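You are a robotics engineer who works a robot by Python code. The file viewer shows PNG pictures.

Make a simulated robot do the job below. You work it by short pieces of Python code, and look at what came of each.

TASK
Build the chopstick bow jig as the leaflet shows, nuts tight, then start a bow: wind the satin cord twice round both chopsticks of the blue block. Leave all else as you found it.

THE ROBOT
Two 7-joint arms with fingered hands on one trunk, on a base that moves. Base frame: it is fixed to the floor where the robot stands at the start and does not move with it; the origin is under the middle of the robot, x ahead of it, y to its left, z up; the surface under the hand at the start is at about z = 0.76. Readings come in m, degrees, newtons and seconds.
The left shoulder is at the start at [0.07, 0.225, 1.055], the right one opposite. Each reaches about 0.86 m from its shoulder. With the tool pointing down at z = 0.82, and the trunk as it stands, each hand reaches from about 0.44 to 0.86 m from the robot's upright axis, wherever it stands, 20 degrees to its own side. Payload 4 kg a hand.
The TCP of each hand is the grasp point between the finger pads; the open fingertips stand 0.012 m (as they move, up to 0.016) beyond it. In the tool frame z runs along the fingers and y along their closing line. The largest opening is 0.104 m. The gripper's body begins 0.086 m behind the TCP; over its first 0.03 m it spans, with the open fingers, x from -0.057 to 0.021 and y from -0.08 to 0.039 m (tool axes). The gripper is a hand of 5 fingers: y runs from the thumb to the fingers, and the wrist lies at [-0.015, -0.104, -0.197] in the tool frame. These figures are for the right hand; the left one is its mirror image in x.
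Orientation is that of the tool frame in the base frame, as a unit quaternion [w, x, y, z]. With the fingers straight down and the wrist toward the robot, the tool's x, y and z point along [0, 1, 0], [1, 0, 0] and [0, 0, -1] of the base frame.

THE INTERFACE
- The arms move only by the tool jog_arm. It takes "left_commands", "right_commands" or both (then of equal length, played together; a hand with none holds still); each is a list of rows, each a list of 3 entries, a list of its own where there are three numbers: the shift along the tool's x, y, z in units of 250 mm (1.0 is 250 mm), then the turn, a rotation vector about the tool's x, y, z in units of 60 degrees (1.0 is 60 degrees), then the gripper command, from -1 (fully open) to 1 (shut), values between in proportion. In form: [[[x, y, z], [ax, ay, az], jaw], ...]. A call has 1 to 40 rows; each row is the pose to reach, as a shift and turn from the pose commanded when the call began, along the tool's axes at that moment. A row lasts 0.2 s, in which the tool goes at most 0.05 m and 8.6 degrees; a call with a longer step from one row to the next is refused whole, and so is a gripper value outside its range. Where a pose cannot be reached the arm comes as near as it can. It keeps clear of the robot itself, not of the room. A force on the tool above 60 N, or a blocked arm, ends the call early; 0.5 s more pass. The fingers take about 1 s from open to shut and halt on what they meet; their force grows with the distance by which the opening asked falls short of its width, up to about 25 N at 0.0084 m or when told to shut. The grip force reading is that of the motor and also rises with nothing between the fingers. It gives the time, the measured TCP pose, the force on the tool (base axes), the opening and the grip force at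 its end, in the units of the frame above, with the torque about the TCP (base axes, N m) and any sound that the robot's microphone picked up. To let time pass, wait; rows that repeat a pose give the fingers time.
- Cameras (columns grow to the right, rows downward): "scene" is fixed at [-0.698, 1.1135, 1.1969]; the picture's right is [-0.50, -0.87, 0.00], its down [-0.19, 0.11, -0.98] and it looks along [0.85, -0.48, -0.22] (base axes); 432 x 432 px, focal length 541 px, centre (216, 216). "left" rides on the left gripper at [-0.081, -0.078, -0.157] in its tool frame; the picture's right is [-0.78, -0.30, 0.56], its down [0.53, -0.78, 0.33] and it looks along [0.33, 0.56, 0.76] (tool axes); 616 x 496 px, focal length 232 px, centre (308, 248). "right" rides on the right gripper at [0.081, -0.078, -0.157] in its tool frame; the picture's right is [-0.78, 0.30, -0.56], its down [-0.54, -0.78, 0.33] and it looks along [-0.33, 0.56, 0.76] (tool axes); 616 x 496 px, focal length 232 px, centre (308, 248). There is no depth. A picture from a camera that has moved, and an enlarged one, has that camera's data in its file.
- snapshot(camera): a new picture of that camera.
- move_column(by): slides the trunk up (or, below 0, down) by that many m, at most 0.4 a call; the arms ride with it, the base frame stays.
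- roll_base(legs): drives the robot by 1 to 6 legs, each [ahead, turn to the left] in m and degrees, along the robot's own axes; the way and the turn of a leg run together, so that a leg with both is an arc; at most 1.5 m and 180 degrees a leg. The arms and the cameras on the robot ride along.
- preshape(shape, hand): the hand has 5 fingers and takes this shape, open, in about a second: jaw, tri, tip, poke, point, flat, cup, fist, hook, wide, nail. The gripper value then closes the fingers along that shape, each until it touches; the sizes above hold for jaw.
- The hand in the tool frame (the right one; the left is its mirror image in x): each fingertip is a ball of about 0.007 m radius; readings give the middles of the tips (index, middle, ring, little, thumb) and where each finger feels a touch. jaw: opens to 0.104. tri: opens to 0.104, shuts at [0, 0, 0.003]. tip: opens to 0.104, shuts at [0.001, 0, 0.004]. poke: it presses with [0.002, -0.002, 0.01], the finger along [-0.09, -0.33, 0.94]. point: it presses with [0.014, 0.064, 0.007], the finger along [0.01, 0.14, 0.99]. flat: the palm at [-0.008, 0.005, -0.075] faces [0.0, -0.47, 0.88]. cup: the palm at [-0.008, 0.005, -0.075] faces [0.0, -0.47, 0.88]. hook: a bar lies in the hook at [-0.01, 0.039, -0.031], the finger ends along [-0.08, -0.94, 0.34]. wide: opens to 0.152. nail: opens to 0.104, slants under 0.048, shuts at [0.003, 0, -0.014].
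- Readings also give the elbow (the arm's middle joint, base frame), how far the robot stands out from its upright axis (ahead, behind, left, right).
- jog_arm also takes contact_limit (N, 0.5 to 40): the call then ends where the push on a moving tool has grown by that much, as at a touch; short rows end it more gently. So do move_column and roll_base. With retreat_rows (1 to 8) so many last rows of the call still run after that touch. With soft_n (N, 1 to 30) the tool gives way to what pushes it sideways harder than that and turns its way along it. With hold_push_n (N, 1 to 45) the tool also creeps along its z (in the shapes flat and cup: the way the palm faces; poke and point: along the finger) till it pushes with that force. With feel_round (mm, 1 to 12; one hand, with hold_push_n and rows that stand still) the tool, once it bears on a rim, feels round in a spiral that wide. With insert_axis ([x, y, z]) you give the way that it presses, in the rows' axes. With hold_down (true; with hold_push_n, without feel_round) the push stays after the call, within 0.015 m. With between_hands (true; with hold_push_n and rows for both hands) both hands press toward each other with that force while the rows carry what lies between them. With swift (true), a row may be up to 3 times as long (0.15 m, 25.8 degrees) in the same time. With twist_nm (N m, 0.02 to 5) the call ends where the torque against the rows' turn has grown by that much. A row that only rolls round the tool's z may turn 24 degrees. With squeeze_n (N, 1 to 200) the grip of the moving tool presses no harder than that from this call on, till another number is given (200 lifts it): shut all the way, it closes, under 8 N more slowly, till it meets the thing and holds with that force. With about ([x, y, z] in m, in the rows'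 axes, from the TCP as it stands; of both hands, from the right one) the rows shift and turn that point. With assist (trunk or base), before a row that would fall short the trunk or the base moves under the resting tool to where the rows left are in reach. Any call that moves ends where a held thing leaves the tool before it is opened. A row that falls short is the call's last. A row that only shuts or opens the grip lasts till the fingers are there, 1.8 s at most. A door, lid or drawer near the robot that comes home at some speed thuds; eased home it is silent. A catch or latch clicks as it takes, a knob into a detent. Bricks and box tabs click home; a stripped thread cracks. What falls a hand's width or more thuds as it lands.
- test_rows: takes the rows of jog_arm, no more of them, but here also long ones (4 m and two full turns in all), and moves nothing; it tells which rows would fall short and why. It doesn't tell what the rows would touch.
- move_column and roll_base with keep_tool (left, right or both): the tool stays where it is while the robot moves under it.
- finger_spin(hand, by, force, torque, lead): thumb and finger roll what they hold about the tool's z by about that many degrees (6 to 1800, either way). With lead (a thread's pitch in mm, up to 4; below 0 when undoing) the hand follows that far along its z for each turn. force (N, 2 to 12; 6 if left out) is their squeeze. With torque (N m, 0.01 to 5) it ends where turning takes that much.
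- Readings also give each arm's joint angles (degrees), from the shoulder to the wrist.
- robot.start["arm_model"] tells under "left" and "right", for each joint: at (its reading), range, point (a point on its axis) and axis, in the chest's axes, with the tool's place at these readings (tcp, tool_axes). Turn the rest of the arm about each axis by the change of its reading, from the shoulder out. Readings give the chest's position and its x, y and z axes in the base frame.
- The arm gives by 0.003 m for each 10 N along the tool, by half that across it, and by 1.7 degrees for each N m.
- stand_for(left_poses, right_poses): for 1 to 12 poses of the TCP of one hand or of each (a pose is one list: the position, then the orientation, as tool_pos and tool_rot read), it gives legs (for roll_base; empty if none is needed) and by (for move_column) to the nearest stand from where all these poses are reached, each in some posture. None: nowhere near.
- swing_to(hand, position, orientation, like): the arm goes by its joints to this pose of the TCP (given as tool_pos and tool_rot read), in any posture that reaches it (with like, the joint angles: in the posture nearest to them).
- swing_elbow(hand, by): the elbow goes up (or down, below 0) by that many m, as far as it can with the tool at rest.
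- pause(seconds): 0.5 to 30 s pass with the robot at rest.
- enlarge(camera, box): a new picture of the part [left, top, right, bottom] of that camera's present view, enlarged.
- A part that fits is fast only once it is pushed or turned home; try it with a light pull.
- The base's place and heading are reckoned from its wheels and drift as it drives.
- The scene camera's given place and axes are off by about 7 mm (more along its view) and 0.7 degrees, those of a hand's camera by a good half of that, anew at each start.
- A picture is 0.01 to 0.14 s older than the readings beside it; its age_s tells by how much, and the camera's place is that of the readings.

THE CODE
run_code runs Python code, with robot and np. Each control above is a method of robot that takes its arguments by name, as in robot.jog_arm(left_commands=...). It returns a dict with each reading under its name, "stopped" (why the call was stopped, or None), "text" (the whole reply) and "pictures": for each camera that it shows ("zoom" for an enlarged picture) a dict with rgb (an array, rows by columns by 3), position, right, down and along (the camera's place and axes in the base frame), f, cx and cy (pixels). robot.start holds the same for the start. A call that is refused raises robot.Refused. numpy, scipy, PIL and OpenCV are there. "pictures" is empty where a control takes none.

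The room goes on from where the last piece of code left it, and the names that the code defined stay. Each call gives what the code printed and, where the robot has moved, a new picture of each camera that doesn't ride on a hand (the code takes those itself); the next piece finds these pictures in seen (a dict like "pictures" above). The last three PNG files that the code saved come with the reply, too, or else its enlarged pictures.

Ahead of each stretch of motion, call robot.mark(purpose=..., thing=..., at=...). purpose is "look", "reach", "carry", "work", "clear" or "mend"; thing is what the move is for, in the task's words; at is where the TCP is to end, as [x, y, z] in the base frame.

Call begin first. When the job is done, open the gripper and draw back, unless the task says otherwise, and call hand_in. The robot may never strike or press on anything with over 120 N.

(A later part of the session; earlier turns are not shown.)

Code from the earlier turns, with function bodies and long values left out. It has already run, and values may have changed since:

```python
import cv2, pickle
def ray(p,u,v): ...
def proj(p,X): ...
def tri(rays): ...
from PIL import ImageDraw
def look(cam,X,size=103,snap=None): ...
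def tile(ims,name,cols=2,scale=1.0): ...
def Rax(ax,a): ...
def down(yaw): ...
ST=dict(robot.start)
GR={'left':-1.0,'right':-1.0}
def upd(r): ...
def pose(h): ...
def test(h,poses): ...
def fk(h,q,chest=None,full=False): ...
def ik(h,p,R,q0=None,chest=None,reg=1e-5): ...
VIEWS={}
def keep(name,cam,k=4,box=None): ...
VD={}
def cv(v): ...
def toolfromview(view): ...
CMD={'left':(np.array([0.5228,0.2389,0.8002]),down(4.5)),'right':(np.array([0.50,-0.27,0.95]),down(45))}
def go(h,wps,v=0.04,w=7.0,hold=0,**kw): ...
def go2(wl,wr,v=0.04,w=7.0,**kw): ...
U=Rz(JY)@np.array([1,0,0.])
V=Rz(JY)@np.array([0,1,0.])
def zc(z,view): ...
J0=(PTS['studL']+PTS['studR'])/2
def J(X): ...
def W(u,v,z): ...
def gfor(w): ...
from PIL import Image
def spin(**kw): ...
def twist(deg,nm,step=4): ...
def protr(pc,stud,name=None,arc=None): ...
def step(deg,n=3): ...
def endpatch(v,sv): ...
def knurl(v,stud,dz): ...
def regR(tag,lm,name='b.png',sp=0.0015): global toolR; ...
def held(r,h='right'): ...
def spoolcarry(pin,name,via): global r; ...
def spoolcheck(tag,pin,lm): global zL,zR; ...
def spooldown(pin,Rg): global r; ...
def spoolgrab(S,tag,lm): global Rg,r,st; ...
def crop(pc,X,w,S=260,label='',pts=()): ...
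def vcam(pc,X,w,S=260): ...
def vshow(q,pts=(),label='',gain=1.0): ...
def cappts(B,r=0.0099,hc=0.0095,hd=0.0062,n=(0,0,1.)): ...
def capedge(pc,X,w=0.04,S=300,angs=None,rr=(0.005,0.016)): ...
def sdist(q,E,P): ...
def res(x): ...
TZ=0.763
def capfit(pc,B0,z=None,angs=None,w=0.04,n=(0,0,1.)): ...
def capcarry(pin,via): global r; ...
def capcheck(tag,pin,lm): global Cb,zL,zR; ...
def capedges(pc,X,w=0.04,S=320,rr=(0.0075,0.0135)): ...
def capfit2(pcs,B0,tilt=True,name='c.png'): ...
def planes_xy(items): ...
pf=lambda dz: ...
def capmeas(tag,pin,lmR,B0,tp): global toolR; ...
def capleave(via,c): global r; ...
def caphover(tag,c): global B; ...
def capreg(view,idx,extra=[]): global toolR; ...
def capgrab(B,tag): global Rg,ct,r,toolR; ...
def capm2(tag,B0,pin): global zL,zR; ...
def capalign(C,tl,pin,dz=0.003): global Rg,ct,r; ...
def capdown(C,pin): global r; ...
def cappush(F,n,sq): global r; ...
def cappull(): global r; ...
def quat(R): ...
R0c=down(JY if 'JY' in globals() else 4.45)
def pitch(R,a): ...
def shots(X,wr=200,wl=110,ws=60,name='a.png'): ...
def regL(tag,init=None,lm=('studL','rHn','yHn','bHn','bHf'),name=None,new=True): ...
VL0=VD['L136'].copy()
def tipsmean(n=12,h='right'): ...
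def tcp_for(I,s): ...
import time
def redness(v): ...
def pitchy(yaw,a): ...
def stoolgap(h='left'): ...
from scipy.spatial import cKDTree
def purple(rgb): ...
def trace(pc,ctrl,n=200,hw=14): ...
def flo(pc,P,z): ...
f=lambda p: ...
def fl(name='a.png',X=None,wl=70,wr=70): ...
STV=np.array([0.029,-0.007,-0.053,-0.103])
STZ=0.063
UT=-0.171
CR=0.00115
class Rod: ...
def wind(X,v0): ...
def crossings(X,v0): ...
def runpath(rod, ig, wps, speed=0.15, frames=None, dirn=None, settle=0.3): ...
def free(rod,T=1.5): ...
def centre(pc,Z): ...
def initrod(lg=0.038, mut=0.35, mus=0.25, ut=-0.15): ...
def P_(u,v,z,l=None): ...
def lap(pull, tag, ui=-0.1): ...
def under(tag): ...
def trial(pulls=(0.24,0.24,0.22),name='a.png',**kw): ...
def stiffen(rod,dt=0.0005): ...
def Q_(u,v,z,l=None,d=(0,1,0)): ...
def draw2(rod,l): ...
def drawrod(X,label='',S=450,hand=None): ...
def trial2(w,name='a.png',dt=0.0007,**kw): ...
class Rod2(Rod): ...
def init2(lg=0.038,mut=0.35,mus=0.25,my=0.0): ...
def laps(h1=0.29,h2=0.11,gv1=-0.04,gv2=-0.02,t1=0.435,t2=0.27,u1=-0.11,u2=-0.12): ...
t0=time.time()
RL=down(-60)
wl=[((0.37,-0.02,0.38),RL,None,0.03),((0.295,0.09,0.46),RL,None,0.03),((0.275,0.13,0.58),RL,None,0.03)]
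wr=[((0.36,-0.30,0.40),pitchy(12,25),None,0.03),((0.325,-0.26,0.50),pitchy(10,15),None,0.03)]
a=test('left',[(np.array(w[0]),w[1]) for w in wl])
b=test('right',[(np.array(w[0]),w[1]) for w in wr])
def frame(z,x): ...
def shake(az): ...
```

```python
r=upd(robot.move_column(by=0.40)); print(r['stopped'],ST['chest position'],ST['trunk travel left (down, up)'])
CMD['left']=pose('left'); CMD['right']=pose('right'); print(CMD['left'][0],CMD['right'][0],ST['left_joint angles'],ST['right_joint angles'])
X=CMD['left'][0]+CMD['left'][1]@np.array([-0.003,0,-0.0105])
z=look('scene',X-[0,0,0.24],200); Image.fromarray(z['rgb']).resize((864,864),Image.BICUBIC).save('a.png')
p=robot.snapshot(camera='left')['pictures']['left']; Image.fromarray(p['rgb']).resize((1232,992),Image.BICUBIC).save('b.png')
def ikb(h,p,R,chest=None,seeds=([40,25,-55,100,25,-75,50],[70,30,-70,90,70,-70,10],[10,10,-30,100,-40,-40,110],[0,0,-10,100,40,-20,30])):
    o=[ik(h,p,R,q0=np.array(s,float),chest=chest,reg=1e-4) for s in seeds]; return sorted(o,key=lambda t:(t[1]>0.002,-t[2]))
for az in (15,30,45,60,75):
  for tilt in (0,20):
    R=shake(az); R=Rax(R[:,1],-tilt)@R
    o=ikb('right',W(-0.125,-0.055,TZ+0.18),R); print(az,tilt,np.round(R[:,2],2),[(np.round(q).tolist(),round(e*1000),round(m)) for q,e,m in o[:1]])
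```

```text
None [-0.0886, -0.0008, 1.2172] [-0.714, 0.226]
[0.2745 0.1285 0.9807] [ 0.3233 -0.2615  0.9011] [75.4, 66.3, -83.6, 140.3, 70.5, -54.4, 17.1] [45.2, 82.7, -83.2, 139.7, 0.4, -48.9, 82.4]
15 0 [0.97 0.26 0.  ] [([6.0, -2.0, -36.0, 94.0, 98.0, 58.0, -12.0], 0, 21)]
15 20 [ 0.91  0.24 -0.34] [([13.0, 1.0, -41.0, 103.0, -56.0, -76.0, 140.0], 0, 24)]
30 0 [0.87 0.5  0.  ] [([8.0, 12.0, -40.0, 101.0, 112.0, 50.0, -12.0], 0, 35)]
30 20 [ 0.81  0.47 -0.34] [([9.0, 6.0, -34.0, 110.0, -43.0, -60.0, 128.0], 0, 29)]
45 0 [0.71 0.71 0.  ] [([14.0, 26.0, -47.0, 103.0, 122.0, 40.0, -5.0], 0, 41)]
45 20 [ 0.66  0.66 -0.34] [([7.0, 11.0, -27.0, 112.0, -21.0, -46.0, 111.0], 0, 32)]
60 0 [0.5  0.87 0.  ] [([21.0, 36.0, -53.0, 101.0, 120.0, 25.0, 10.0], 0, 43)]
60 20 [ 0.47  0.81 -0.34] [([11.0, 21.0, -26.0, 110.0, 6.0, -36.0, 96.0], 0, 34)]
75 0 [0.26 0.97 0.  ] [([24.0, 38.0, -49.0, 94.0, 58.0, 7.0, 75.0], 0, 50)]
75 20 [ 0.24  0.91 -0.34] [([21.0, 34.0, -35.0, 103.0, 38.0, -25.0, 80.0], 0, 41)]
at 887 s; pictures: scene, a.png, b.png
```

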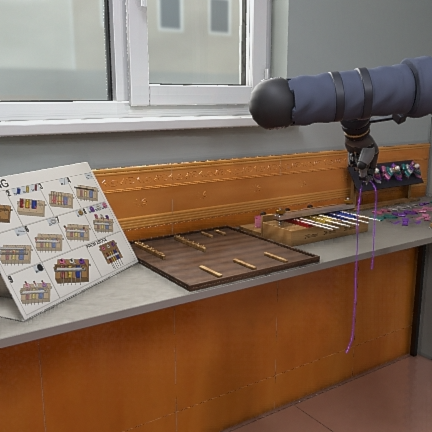

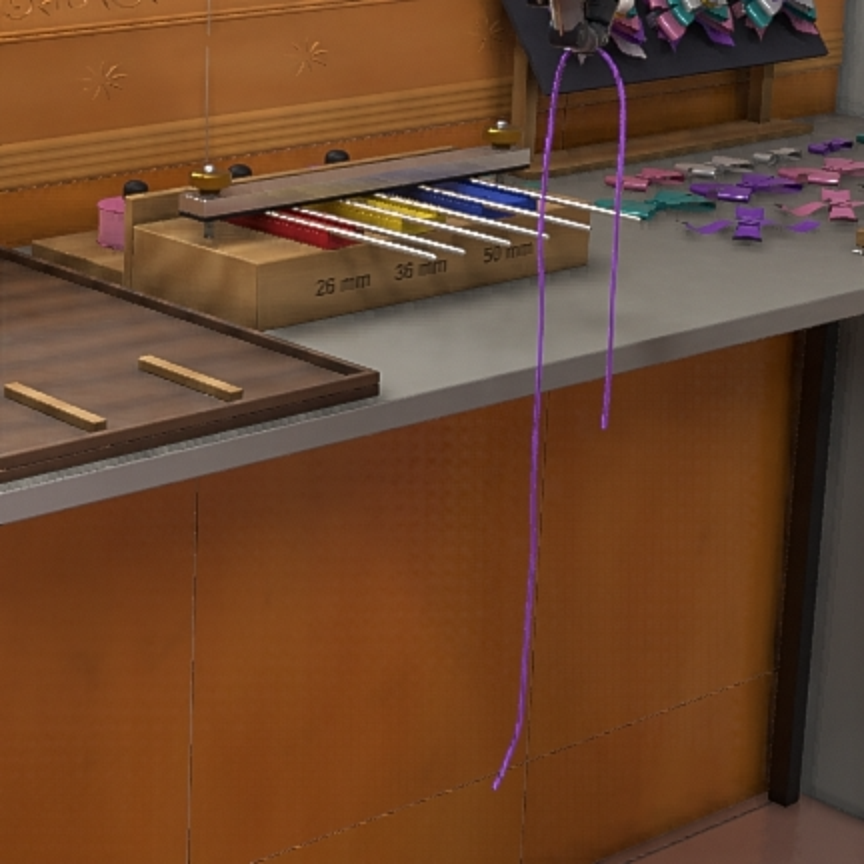

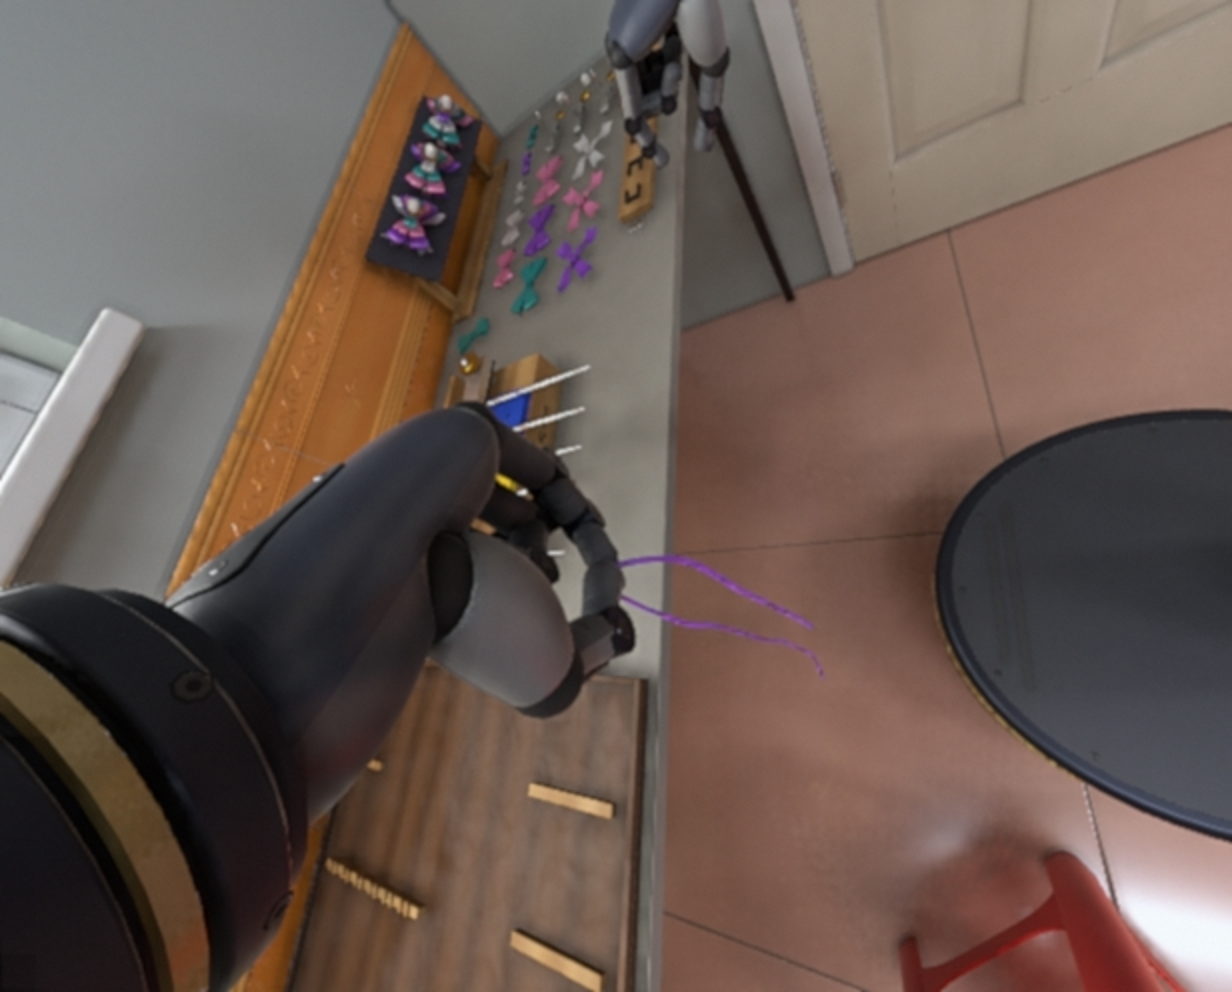

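```python
def onvert(pc,u,v,X):
    o,d=ray(pc,u,v); t=((X-o)[:2]@d[:2])/(d[:2]@d[:2]); return o+t*d
xl=CMD['left'][1][:,0]
for nm,(u,v),o_ in [('pin',(585,48),0),('short',(603,427),-0.027),('long',(495,789),0.014)]: print(nm,onvert(z,u/2,v/2,X+xl*o_))
def shk(az,tilt): R=shake(az); return Rax(R[:,1],-tilt)@R
pl=W(-0.195,0.02,TZ+0.49)-xl*0.014-[0,0,0.0105]; print(pl)
wl=[((0.30,0.11,1.13),RL,None,0.04),((0.335,0.08,1.25),RL,None,0.03),(pl,RL,None,0.012)]
sb=np.array([0.37,-0.20,0.95])
wr=[((0.35,-0.25,0.93),shk(35,45),None,0.04),(sb,shk(50,15),None,0.04)]
a=test('left',[(np.array(w[0]),w[1]) for w in wl]); b=test('right',[(np.array(w[0]),w[1]) for w in wr]+[(W(-0.125,-0.055,TZ+0.18),shk(50,6))])
if 'every row' in a['text'] and 'every row' in b['text']:
    robot.mark(purpose='carry',thing='satin cord',at=[float(x) for x in pl])
    r=go2(wl,wr); print(ST['right_joint angles'])
    r=upd(robot.preshape(shape='nail',hand='right')); GR['right']=-1
    z=look('scene',np.array([0.43,0,0.98]),200); Image.fromarray(z['rgb']).resize((864,864),Image.BICUBIC).save('a.png')
    for h,n in (('left','b.png'),('right','c.png')):
        p=robot.snapshot(camera=h)['pictures'][h]; Image.fromarray(p['rgb']).resize((1232,992),Image.BICUBIC).save(n)
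```

```text
pin [0.2721 0.1272 0.9839]
short [0.2505 0.1153 0.7593]
long [0.293  0.1432 0.5145]
[ 0.4105 -0.0074  1.2425]
every row is in reach
left fingertips at the last pose, as now bent (base frame): [[0.409, -0.015, 1.256], [0.416, -0.003, 1.302], [0.429, 0.008, 1.309], [0.439, 0.015, 1.313], [0.405, -0.004, 1.257]]
every row is in reach
right fingertips at the last pose, as now bent (base frame): [[0.515, -0.078, 0.943], [0.465, -0.103, 0.94], [0.456, -0.108, 0.925], [0.45, -0.114, 0.914], [0.486, -0.054, 0.944]]
t=891.7 left: pos [ 0.4098 -0.0075  1.2437] yaw -59.87 z [ 0.0014  0.0025 -1.    ] F [0.5, 0.5, 1.1] T [0.03, -0.01, 0.02] w 0.0 g 14.3 stop None
    meas-cmd mm [-0.7 -0.1  1.2] deg [ 0.14 -0.08  0.13]
t=891.7 right: pos [ 0.3701 -0.1994  0.9489] yaw -40.05 z [ 0.6216  0.7395 -0.2584] F [-0.5, -0.4, 0.4] T [-0.02, -0.01, -0.01] w 0.0196 g 0.0 stop None
    left joints allow a turn about the tool's z of: [90.0, -150.0] | right joints allow a turn about the tool's z of: [120.0, -20.0]
    meas-cmd mm [ 0.1  0.6 -1.1] deg [ 0.01 -0.03 -0.05]
[-9.7, 62.3, -34.2, 131.0, -44.0, -39.4, 172.4]
at 896 s; pictures: scene, a.png, b.png, c.png
```

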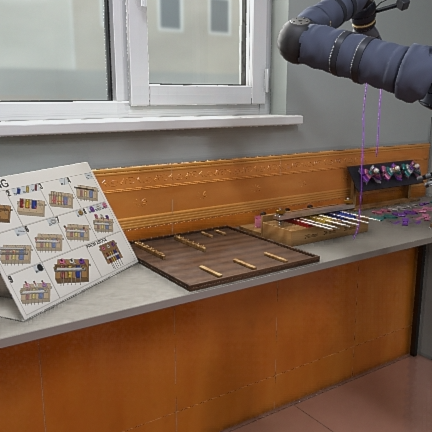

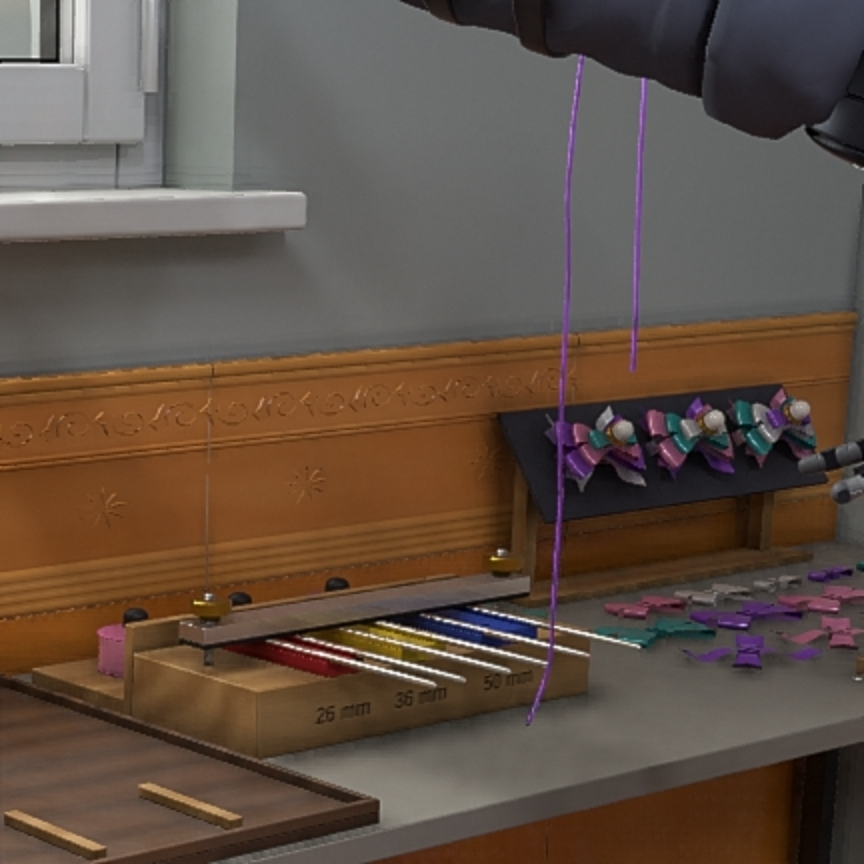

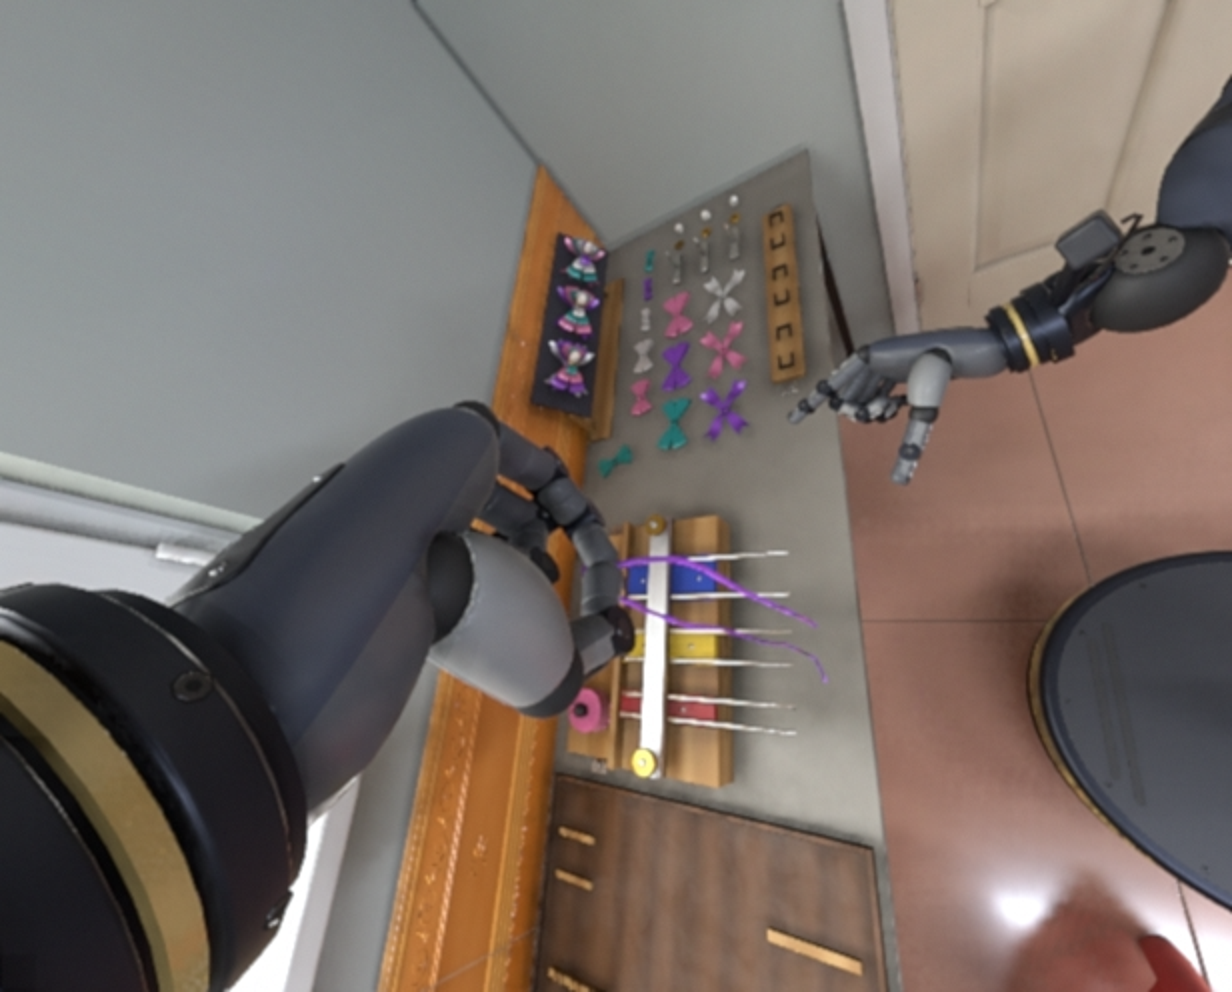

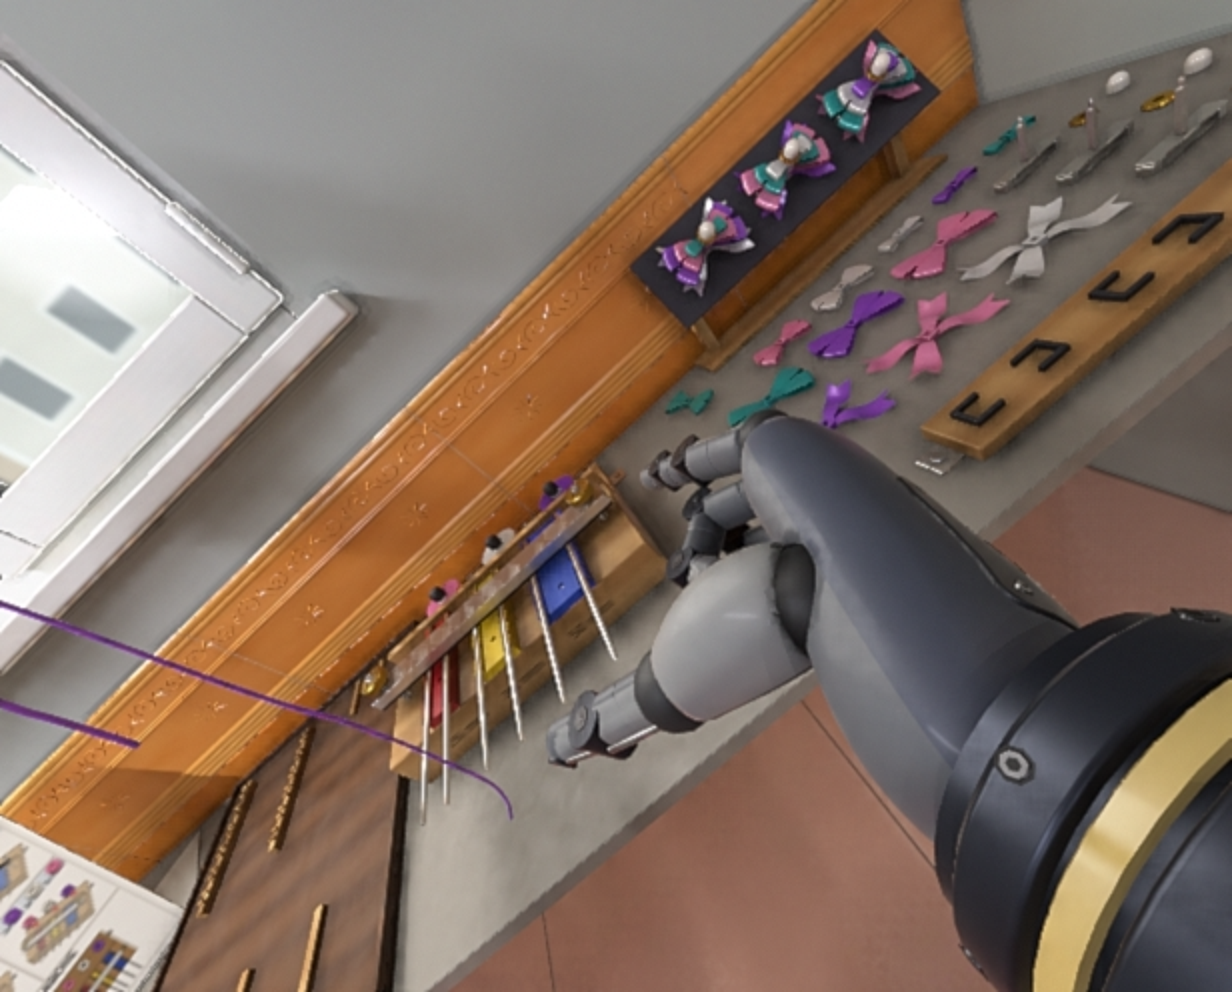

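```python
TIPV=[0.100,0.074,0.029,-0.007,-0.053,-0.103]
# refine the tips from well registered stored views
def tipshow(views,name):
    ims=[]
    for v in views:
        for tv in TIPS: ims.append(vshow(vcam(cv(v),tv,0.02,200),[tv],v))
    tile(ims,name,6)
TIPS=[W(-0.171,v,0.826) for v in TIPV]
keep('R150','right'); VD['R150']=VD['R139'].copy(); keep('L150','left'); VD['L150']=VL0.copy()
tipshow(['R136','L136','R150','L150'],'a.png')
kk=VIEWS['L150']['rgb'].shape[1]/1232
E,e=tri([ray(cv('L150'),824*kk,681*kk),ray(cv('R150'),512*kk,818*kk)]); print(J(E),e)
E,e=tri([ray(cv('L150'),815*kk,625*kk),ray(cv('R150'),138*kk,745*kk)]); print(J(E),e)
```

```text
[-0.1908  0.0408  0.7852] [0.0015912226988090332, 0.001591222698809124]
[-0.2383  0.0077  1.0305] [0.0002962036703339762, 0.00029620367033401874]
at 898 s; pictures: a.png
```

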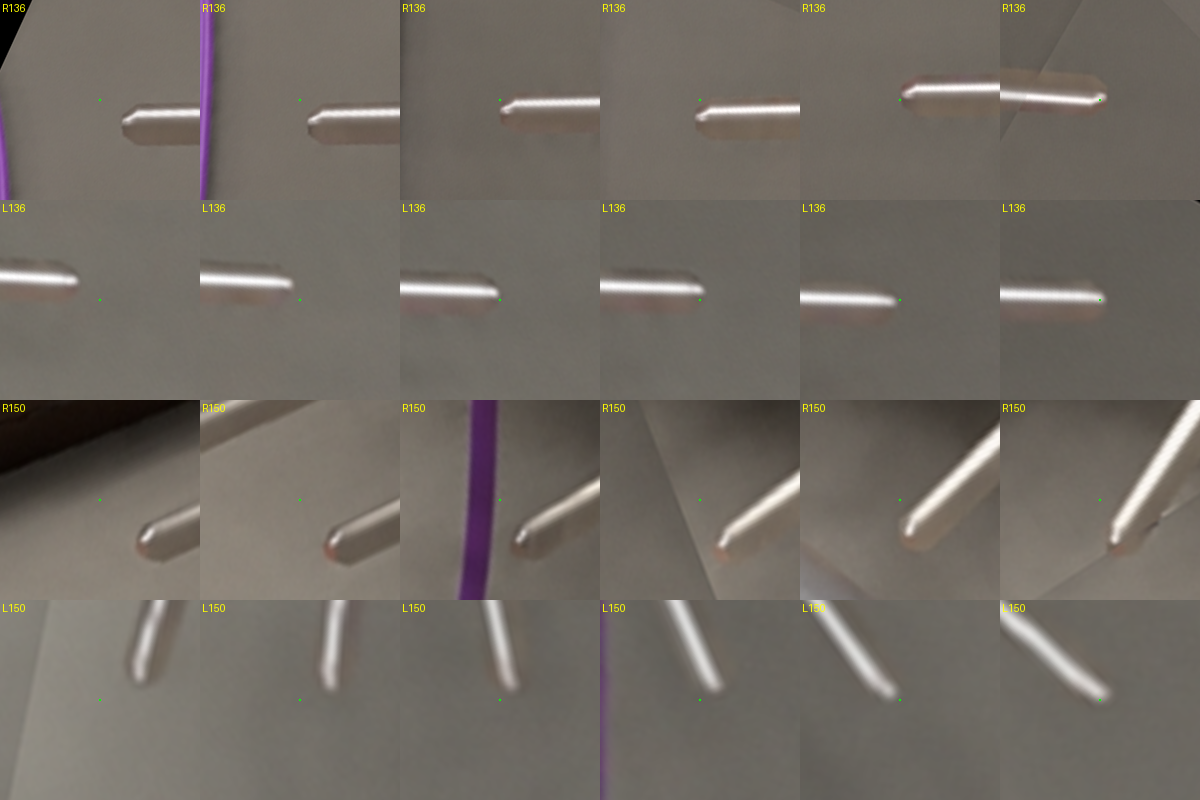

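```python
def Lline(u,v,h): return W(u,v,TZ+h)-xl*0.014-[0,0,0.0105]
robot.mark(purpose='work',thing='satin cord',at=[float(x) for x in Lline(-0.085,-0.05,0.385)])
r=go('left',[(Lline(-0.193,0.012,0.462),RL,None,0.012),(Lline(-0.193,-0.045,0.405),RL,None,0.015)])
def stickpts(): return np.vstack([[W(u,v,0.826) for u in (-0.171,)] for v in TIPV])
def views3(X,w=0.26,scene=True,name='a.png',S=600,pts=()):
    ims=[]; out={}
    for h in ('left','right')+(('scene',) if scene else ()):
        sn=robot.snapshot(camera=h)['pictures'][h]; a=X-sn['position']; D=np.linalg.norm(a); c=(a@sn['along'])/D
        size=int(np.clip(w/D*sn['f']/max(c,0.3)**2*1.35,40,sn['rgb'].shape[1]))
        z=look(h,X,size,snap=sn)
        if h!='scene':
            key=h[0].upper()+'now'; VIEWS[key]=dict(sn,cam=h,tool=pose(h)); VD[key]=VDn[h]; z=zc(z,key)
        out[h]=vcam(z,X,w,S); ims.append(vshow(out[h],pts,h,1.15))
    tile(ims,name,len(ims) if len(ims)<3 else 3); return out
VDn={'left':VL0.copy(),'right':VD['R139'].copy()}
Q=views3(W(-0.15,-0.02,0.82),0.22,pts=stickpts())
```

```text
t=900.4 left: pos [ 0.4164 -0.0744  1.1589] yaw -59.87 z [ 0.0033  0.003  -1.    ] F [-0.1, -0.7, 0.2] T [0.05, 0.01, -0.02] w 0.0 g 14.2 stop None
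    left joints allow a turn about the tool's z of: [100.0, -140.0]
    meas-cmd mm [-1.1 -2.4  1.4] deg [ 0.17 -0.19  0.13]
at 902 s; pictures: scene, a.png
```

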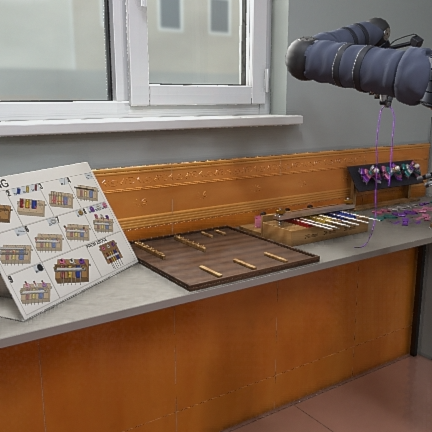

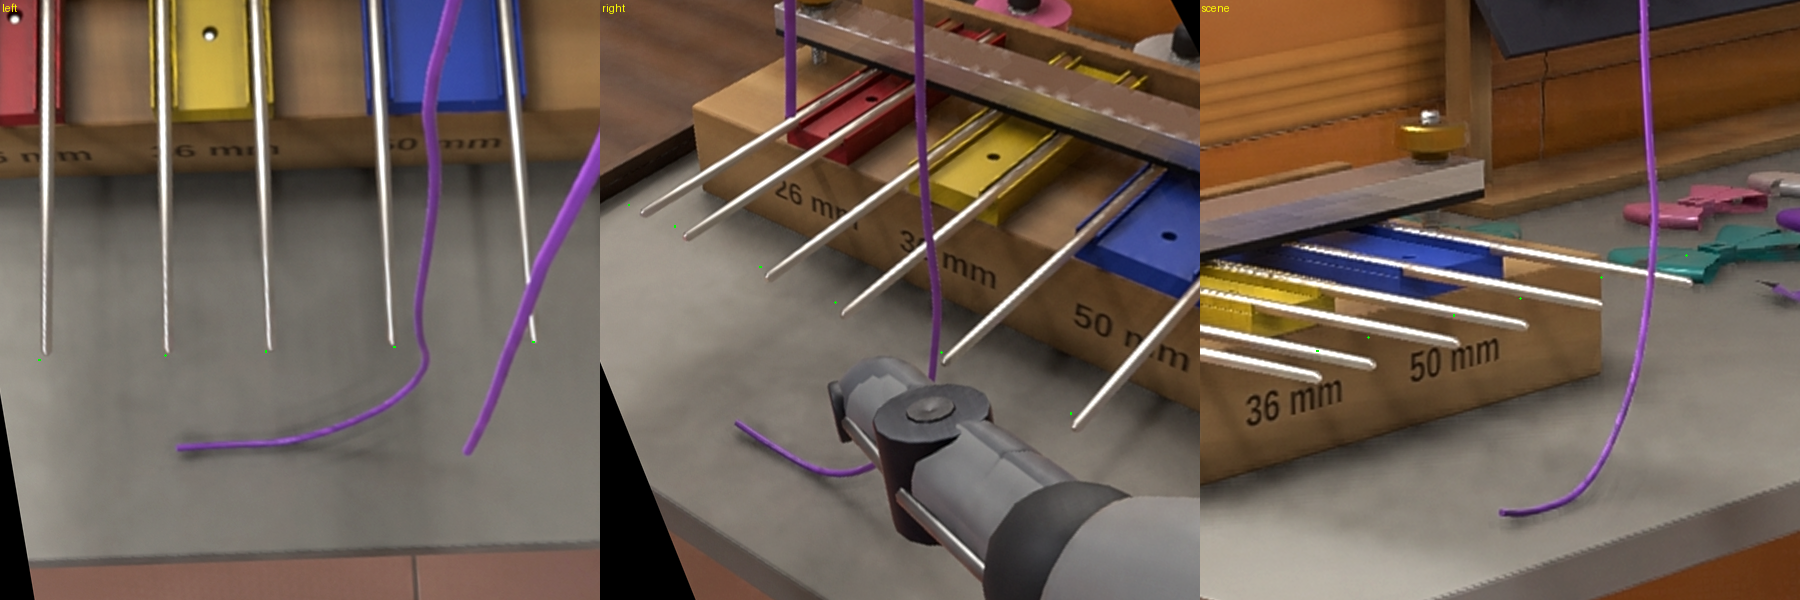

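```python
def pmask(rgb):
    a=rgb.astype(float); R_,G_,B_=a[...,0],a[...,1],a[...,2]
    return (((B_-G_)>0.33*B_)&((R_-G_)>0.17*B_)&(B_>R_*1.03)&(B_>45)).astype(np.float32)
def slicez(Q,zs=(0.826,),ur=(-0.25,-0.06),vr=(-0.18,0.06),res=0.0005,name='b.png',hs=('left','right','scene')):
    us=np.arange(ur[1],ur[0],-res); vs=np.arange(vr[1],vr[0],-res); Vg,Ug=np.meshgrid(vs,us); ims=[]
    for z_ in zs:
        P=J0*[1,1,0]+Ug[...,None]*U+Vg[...,None]*V+np.array([0,0,z_]); im=np.full(Ug.shape+(3,),255,np.uint8); ms=[]
        for c,h in enumerate(hs):
            if h not in Q: continue
            q=Q[h]; uv=proj(q,P-SOFF*(h=='scene')).astype(np.float32); m=cv2.remap(pmask(q['rgb']),uv[...,0]-0.5,uv[...,1]-0.5,cv2.INTER_LINEAR)>0.3; ms.append(m)
            for k_ in range(3):
                if k_!=c: im[...,k_][m]=np.minimum(im[...,k_][m],90)
        both=ms[0]&ms[1]; im[both]=0; n,lab,stt,cen=cv2.connectedComponentsWithStats(both.astype(np.uint8))
        print('h %.0f:'%((z_-TZ)*1000),[(round((ur[1]-c_[1]*res)*1000),round((vr[1]-c_[0]*res)*1000)) for c_ in cen[1:]])
        I=Image.fromarray(im); d=ImageDraw.Draw(I); d.text((2,2),'h=%.0f'%((z_-TZ)*1000),fill='black')
        for v in TIPV: d.line([(vr[1]-v)/res,0,(vr[1]-v)/res,(ur[1]+0.171)/res],fill='gray',width=3)
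        d.line([0,(ur[1]+0.2346)/res,I.width,(ur[1]+0.2346)/res],fill='brown'); d.line([0,(ur[1]+0.075)/res,I.width,(ur[1]+0.075)/res],fill='brown'); ims.append(I)
    if name: tile(ims,name,3)
# scene camera offset from the tips
qs=Q['scene']; o_=[]
for tv,(u_,v_) in zip(TIPV[2:],[(1457,344),(1527,326),(1601,304),(1691,283)]):
    T_=W(-0.171,tv,0.826); o,d=ray(qs,u_-1200,v_); o_.append(T_-(o+d*((T_-o)@d)/(d@d)))
SOFF=np.mean(o_,0); print(SOFF)
VDn['right']=VDn['right']+np.r_[0.0005,0.001,0.004,0,0,0]*0
slicez(Q,(0.80,0.826,0.86))
```

```text
[ 0.0025 -0.0008  0.0098]
h 37: []
h 63: [(-184, -58)]
h 97: [(-183, -60), (-186, -60), (-210, -76)]
at 902 s; pictures: b.png
```

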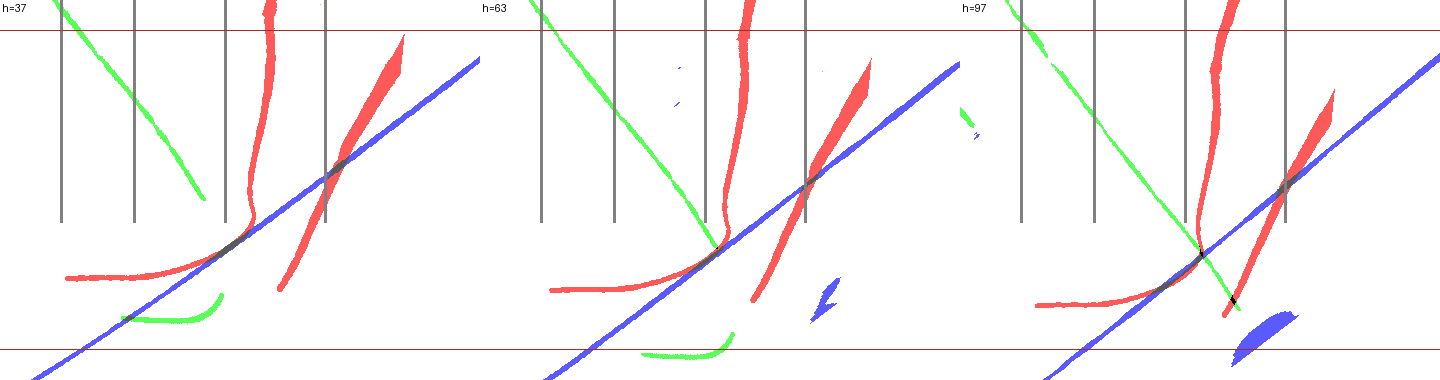

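```python
r=go('left',[(Lline(-0.196,-0.019,0.415),RL,None,0.008)])
Q=views3(W(-0.15,-0.02,0.82),0.22,pts=stickpts()); slicez(Q,(0.80,0.826,0.86))
```

```text
t=902.9 left: pos [ 0.4117 -0.0478  1.1681] yaw -59.87 z [ 0.0039  0.001  -1.    ] F [-0.5, -0.8, 0.0] T [0.0, -0.01, -0.01] w 0.0 g 13.2 stop None
    left joints allow a turn about the tool's z of: [100.0, -150.0]
    meas-cmd mm [-0.8 -1.5  0.6] deg [ 0.06 -0.22  0.13]
h 37: []
h 63: [(-96, -111)]
h 97: [(-189, -43), (-203, -55)]
at 904 s; pictures: scene, a.png, b.png
```

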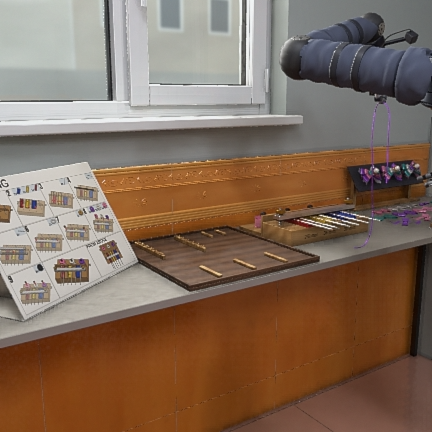

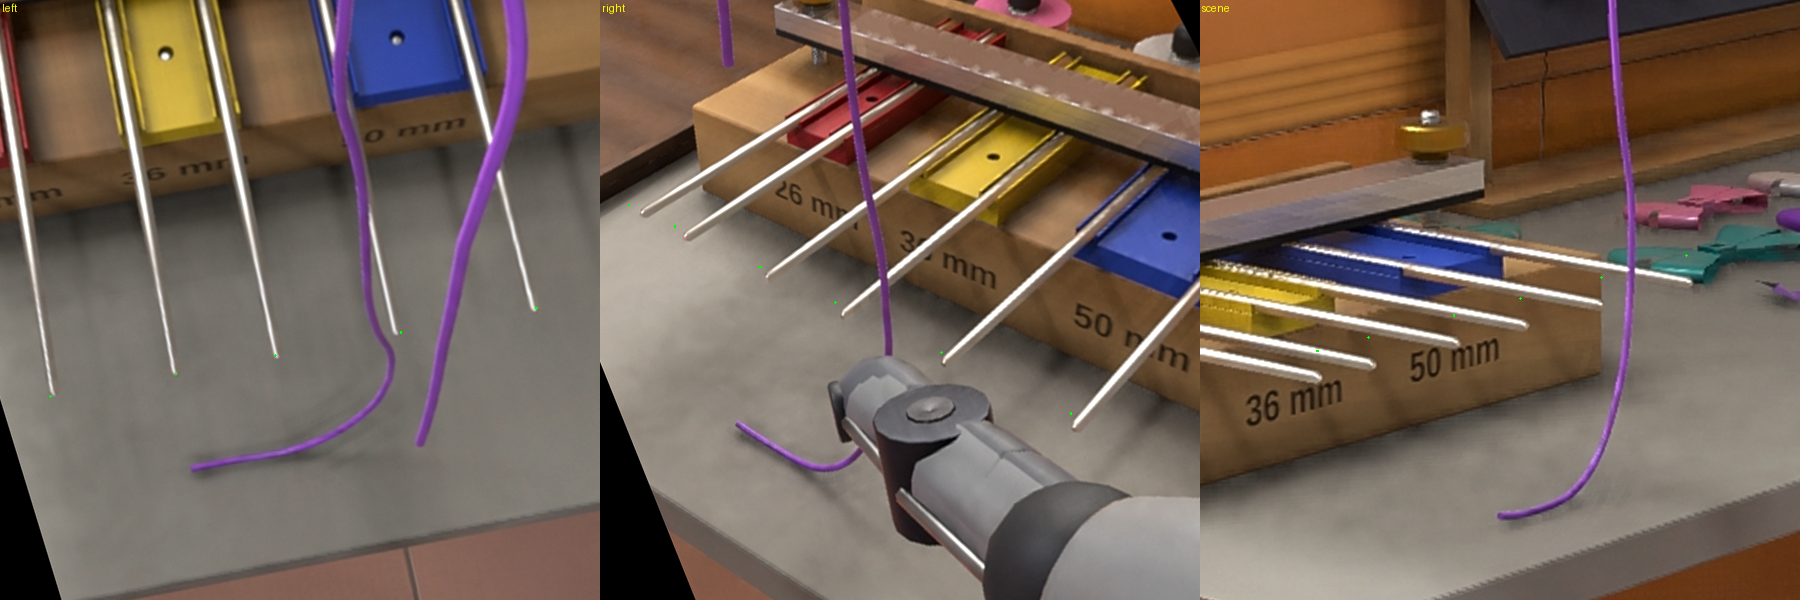

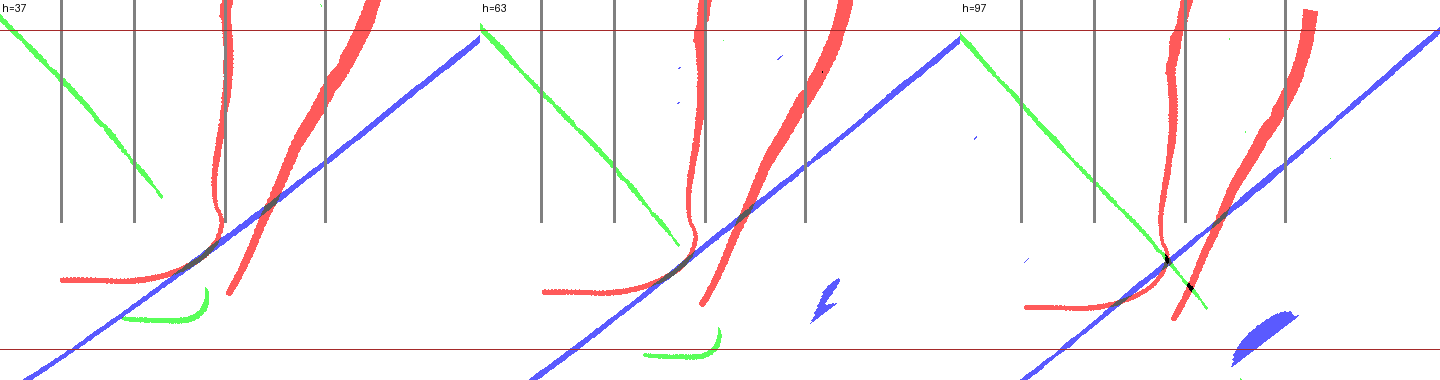

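```python
r=go('left',[(Lline(-0.175,-0.008,0.418),RL,None,0.012),(Lline(-0.13,-0.018,0.41),RL,None,0.015),(Lline(-0.075,-0.04,0.39),RL,None,0.015)])
Q=views3(W(-0.13,-0.02,0.83),0.22,pts=stickpts()); slicez(Q,(0.765,0.826,0.86))
```

```text
t=906.1 left: pos [ 0.5351 -0.0591  1.1442] yaw -59.98 z [ 0.0023  0.0068 -1.    ] F [0.6, -0.9, -0.1] T [-0.04, 0.03, 0.02] w 0.0 g 13.9 stop None
    left joints allow a turn about the tool's z of: [40.0, -120.0]
    meas-cmd mm [ 0.3 -1.2  1.7] deg [ 0.39 -0.13  0.02]
h 2: []
h 63: [(-104, -37)]
h 97: [(-79, -75), (-97, -41)]
at 907 s; pictures: scene, a.png, b.png
```

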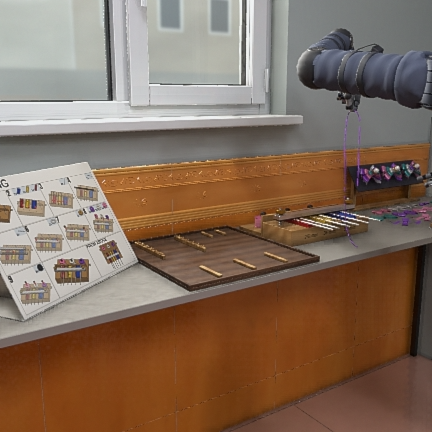

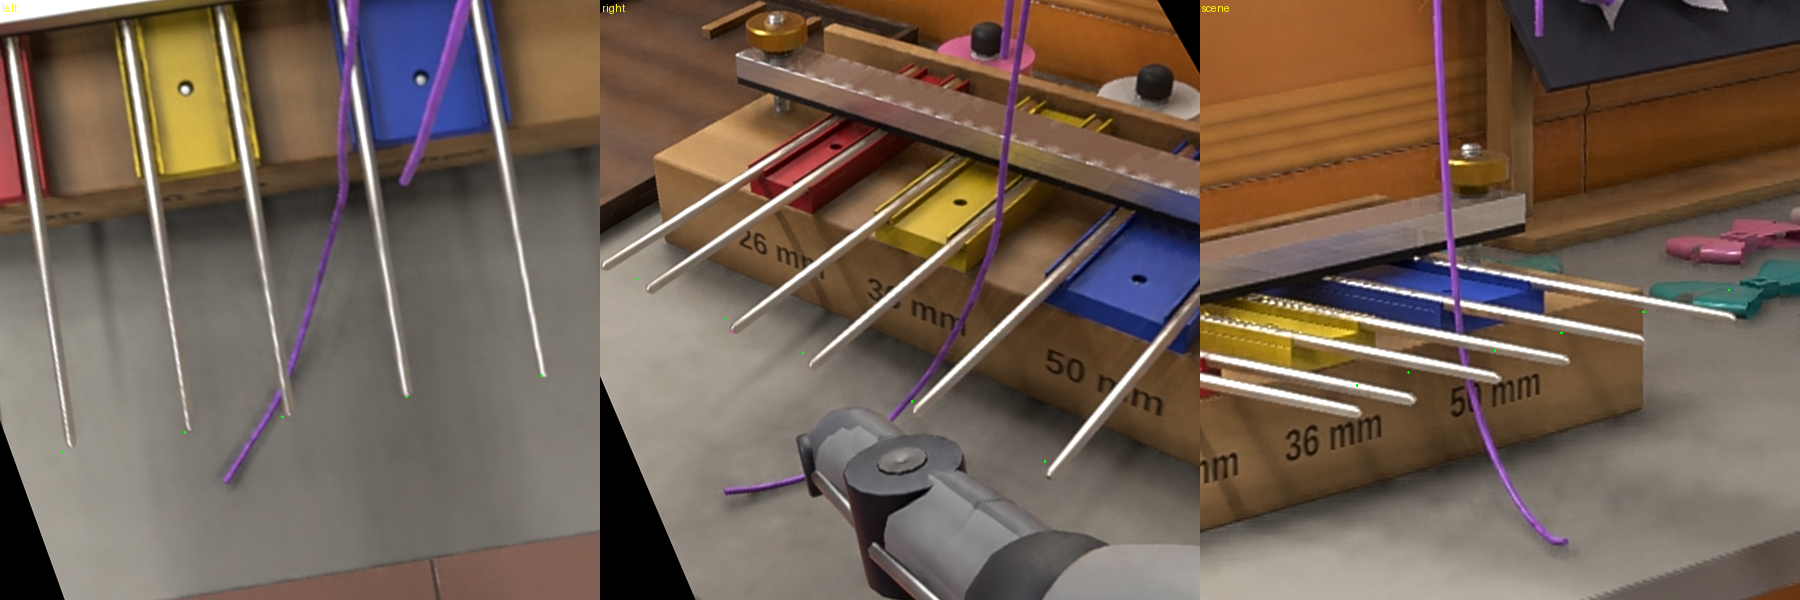

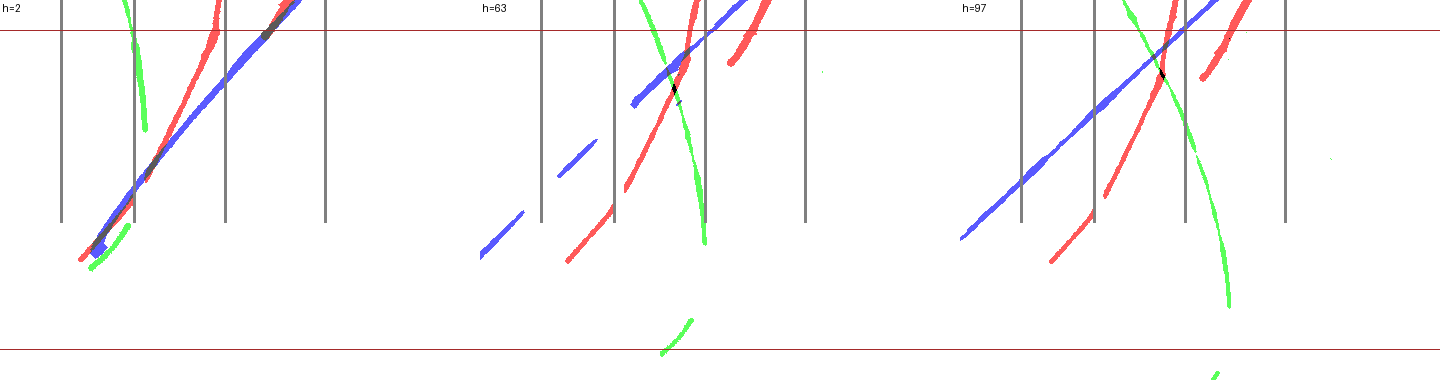

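```python
RH=shk(50,5); CAV=np.array([0.003,0.0,-0.0102])
pl=Lline(-0.072,-0.036,0.366)
sE=pl+[0,0,0.0105]+np.array([-0.0285*xl[0],-0.0285*xl[1],-0.2235]); print(J(sE))
g0=sE+[0,0,0.028]
pre=g0-RH@CAV-RH[:,2]*0.04
wr=[(pre-RH[:,2]*0.05,shk(50,10),gfor(0.05),0.03),(pre,RH,gfor(0.028),0.015)]
b=test('right',[(np.array(w[0]),w[1]) for w in wr]+[(g0-RH@CAV,RH)])
if 'every row' in b['text']:
    robot.mark(purpose='reach',thing='satin cord',at=[float(x) for x in g0-RH@CAV])
    CMD['right']=pose('right')
    r=go2([(pl,RL,None,0.01)],wr); print(ST['right_joint angles'],ST['right_fingertips'])
    Q=views3(g0-RH[:,2]*0.015,0.12,pts=[g0,sE])
```

```text
[-0.1103 -0.0544  0.9055]
every row is in reach
right fingertips at the last pose, as now bent (base frame): [[0.565, -0.096, 0.93], [0.485, -0.093, 0.926], [0.477, -0.098, 0.911], [0.471, -0.104, 0.9], [0.474, -0.02, 0.931]]
t=909.5 left: pos [ 0.5378 -0.055   1.1188] yaw -59.98 z [ 0.0009  0.0044 -1.    ] F [0.0, 0.5, -0.4] T [0.03, 0.01, 0.02] w 0.0 g 14.4 stop None
    meas-cmd mm [ 0.3 -1.3  0.3] deg [ 0.25 -0.05  0.02]
t=909.5 right: pos [ 0.4919 -0.0898  0.9341] yaw -40.00 z [ 0.6402  0.7635 -0.0855] F [0.4, 0.3, -0.8] T [0.01, 0.0, 0.0] w 0.0324 g 1.7 stop None
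    left joints allow a turn about the tool's z of: [50.0, -120.0] | right joints allow a turn about the tool's z of: [150.0, -20.0]
    meas-cmd mm [-1.7  1.1  1. ] deg [ 0.22  0.11 -0.  ]
[5.0, 22.7, -30.8, 105.8, -39.8, -24.3, 148.5] [[0.002, 0.0222, -0.0138], [-0.0087, -0.0038, -0.0467], [-0.0256, -0.0073, -0.0557], [-0.0367, -0.008, -0.0609], [0.0011, -0.0247, -0.0148]]
at 910 s; pictures: scene, a.png
```

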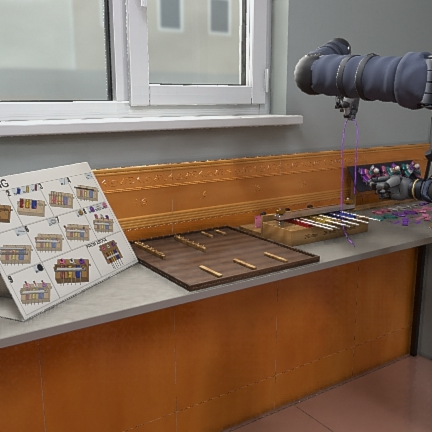

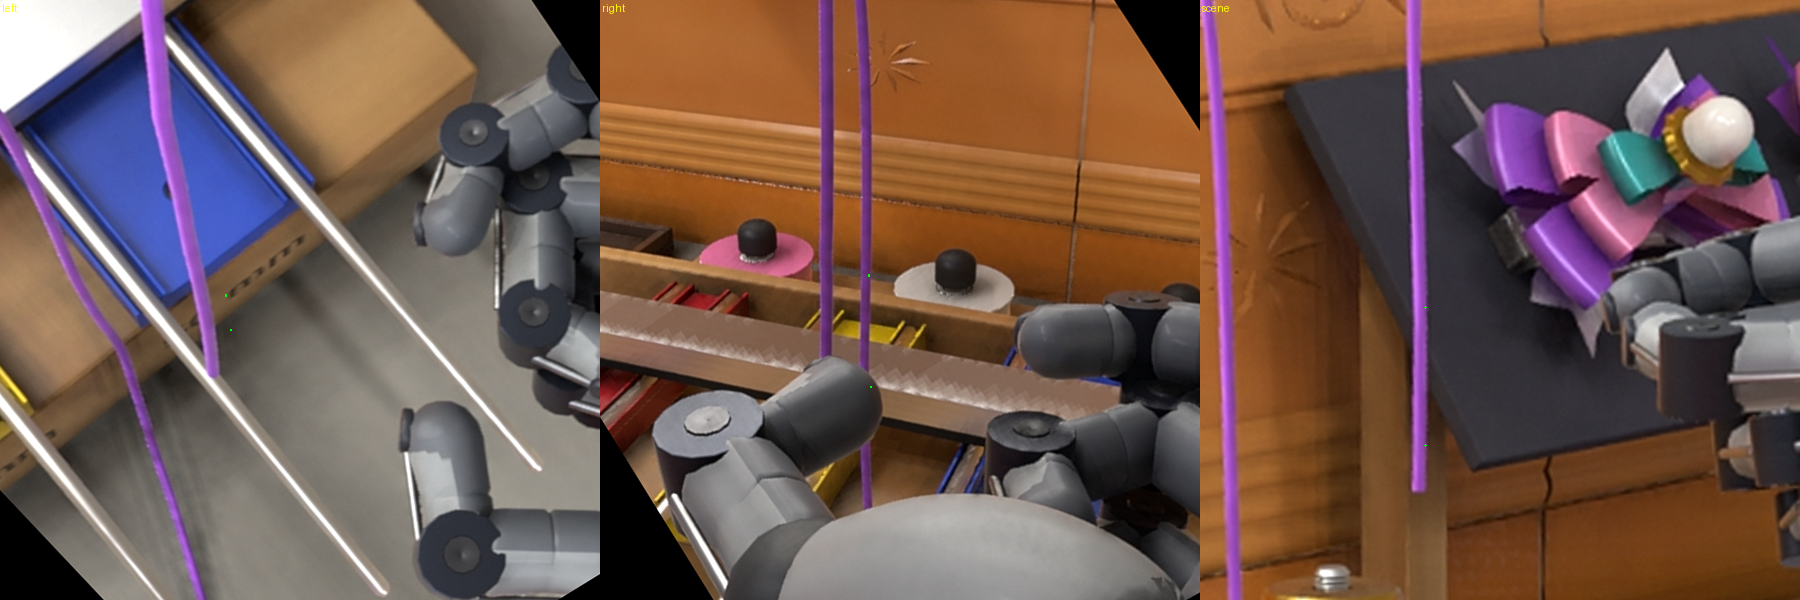

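```python
def cordat(Q,z_,X,hs=('left','right'),r_=0.012,res=0.0001):
    g=np.arange(-r_,r_,res); A_,B_=np.meshgrid(g,g); P=np.stack([X[0]+A_,X[1]+B_,np.full_like(A_,z_)],-1); m=1
    for h in hs:
        q=Q[h]; uv=proj(q,P-SOFF*(h=='scene')).astype(np.float32); m=m*(cv2.remap(pmask(q['rgb']),uv[...,0]-0.5,uv[...,1]-0.5,cv2.INTER_LINEAR)>0.5)
    n,lab,stt,cen=cv2.connectedComponentsWithStats(m.astype(np.uint8))
    return [np.array([X[0]-r_+c[0]*res,X[1]-r_+c[1]*res,z_]) for c,s in zip(cen[1:],stt[1:]) if s[4]>40]
c1=cordat(Q,0.934,g0,r_=0.02); print([np.round((c-g0)*1000,1) for c in c1],[np.round((c-g0)*1000,1) for c in cordat(Q,0.934,g0,('left','scene'),0.02)])
VIEWS['Rnow']['cam']='right'; toolR=toolfromview('Rnow'); print(toolR[0]-pose('right')[0])
tp=np.array(ST['right_fingertips'])
vshow(Q['left'],[toolR[0]+toolR[1]@np.array(t) for t in ([0.003,0.0235,-0.0138],[0.002,-0.0235,-0.0145],[0.003,0.02,-0.0065],[0.003,-0.02,-0.0065])]+c1).resize((900,900),Image.BICUBIC).save('a.png')
```

```text
[array([5. , 3.3, 0.5]), array([-4.9,  7.7,  0.5])] [array([-4.8,  7.6,  0.5])]
[-0.0017  0.0014  0.0009]
at 910 s; pictures: a.png
```

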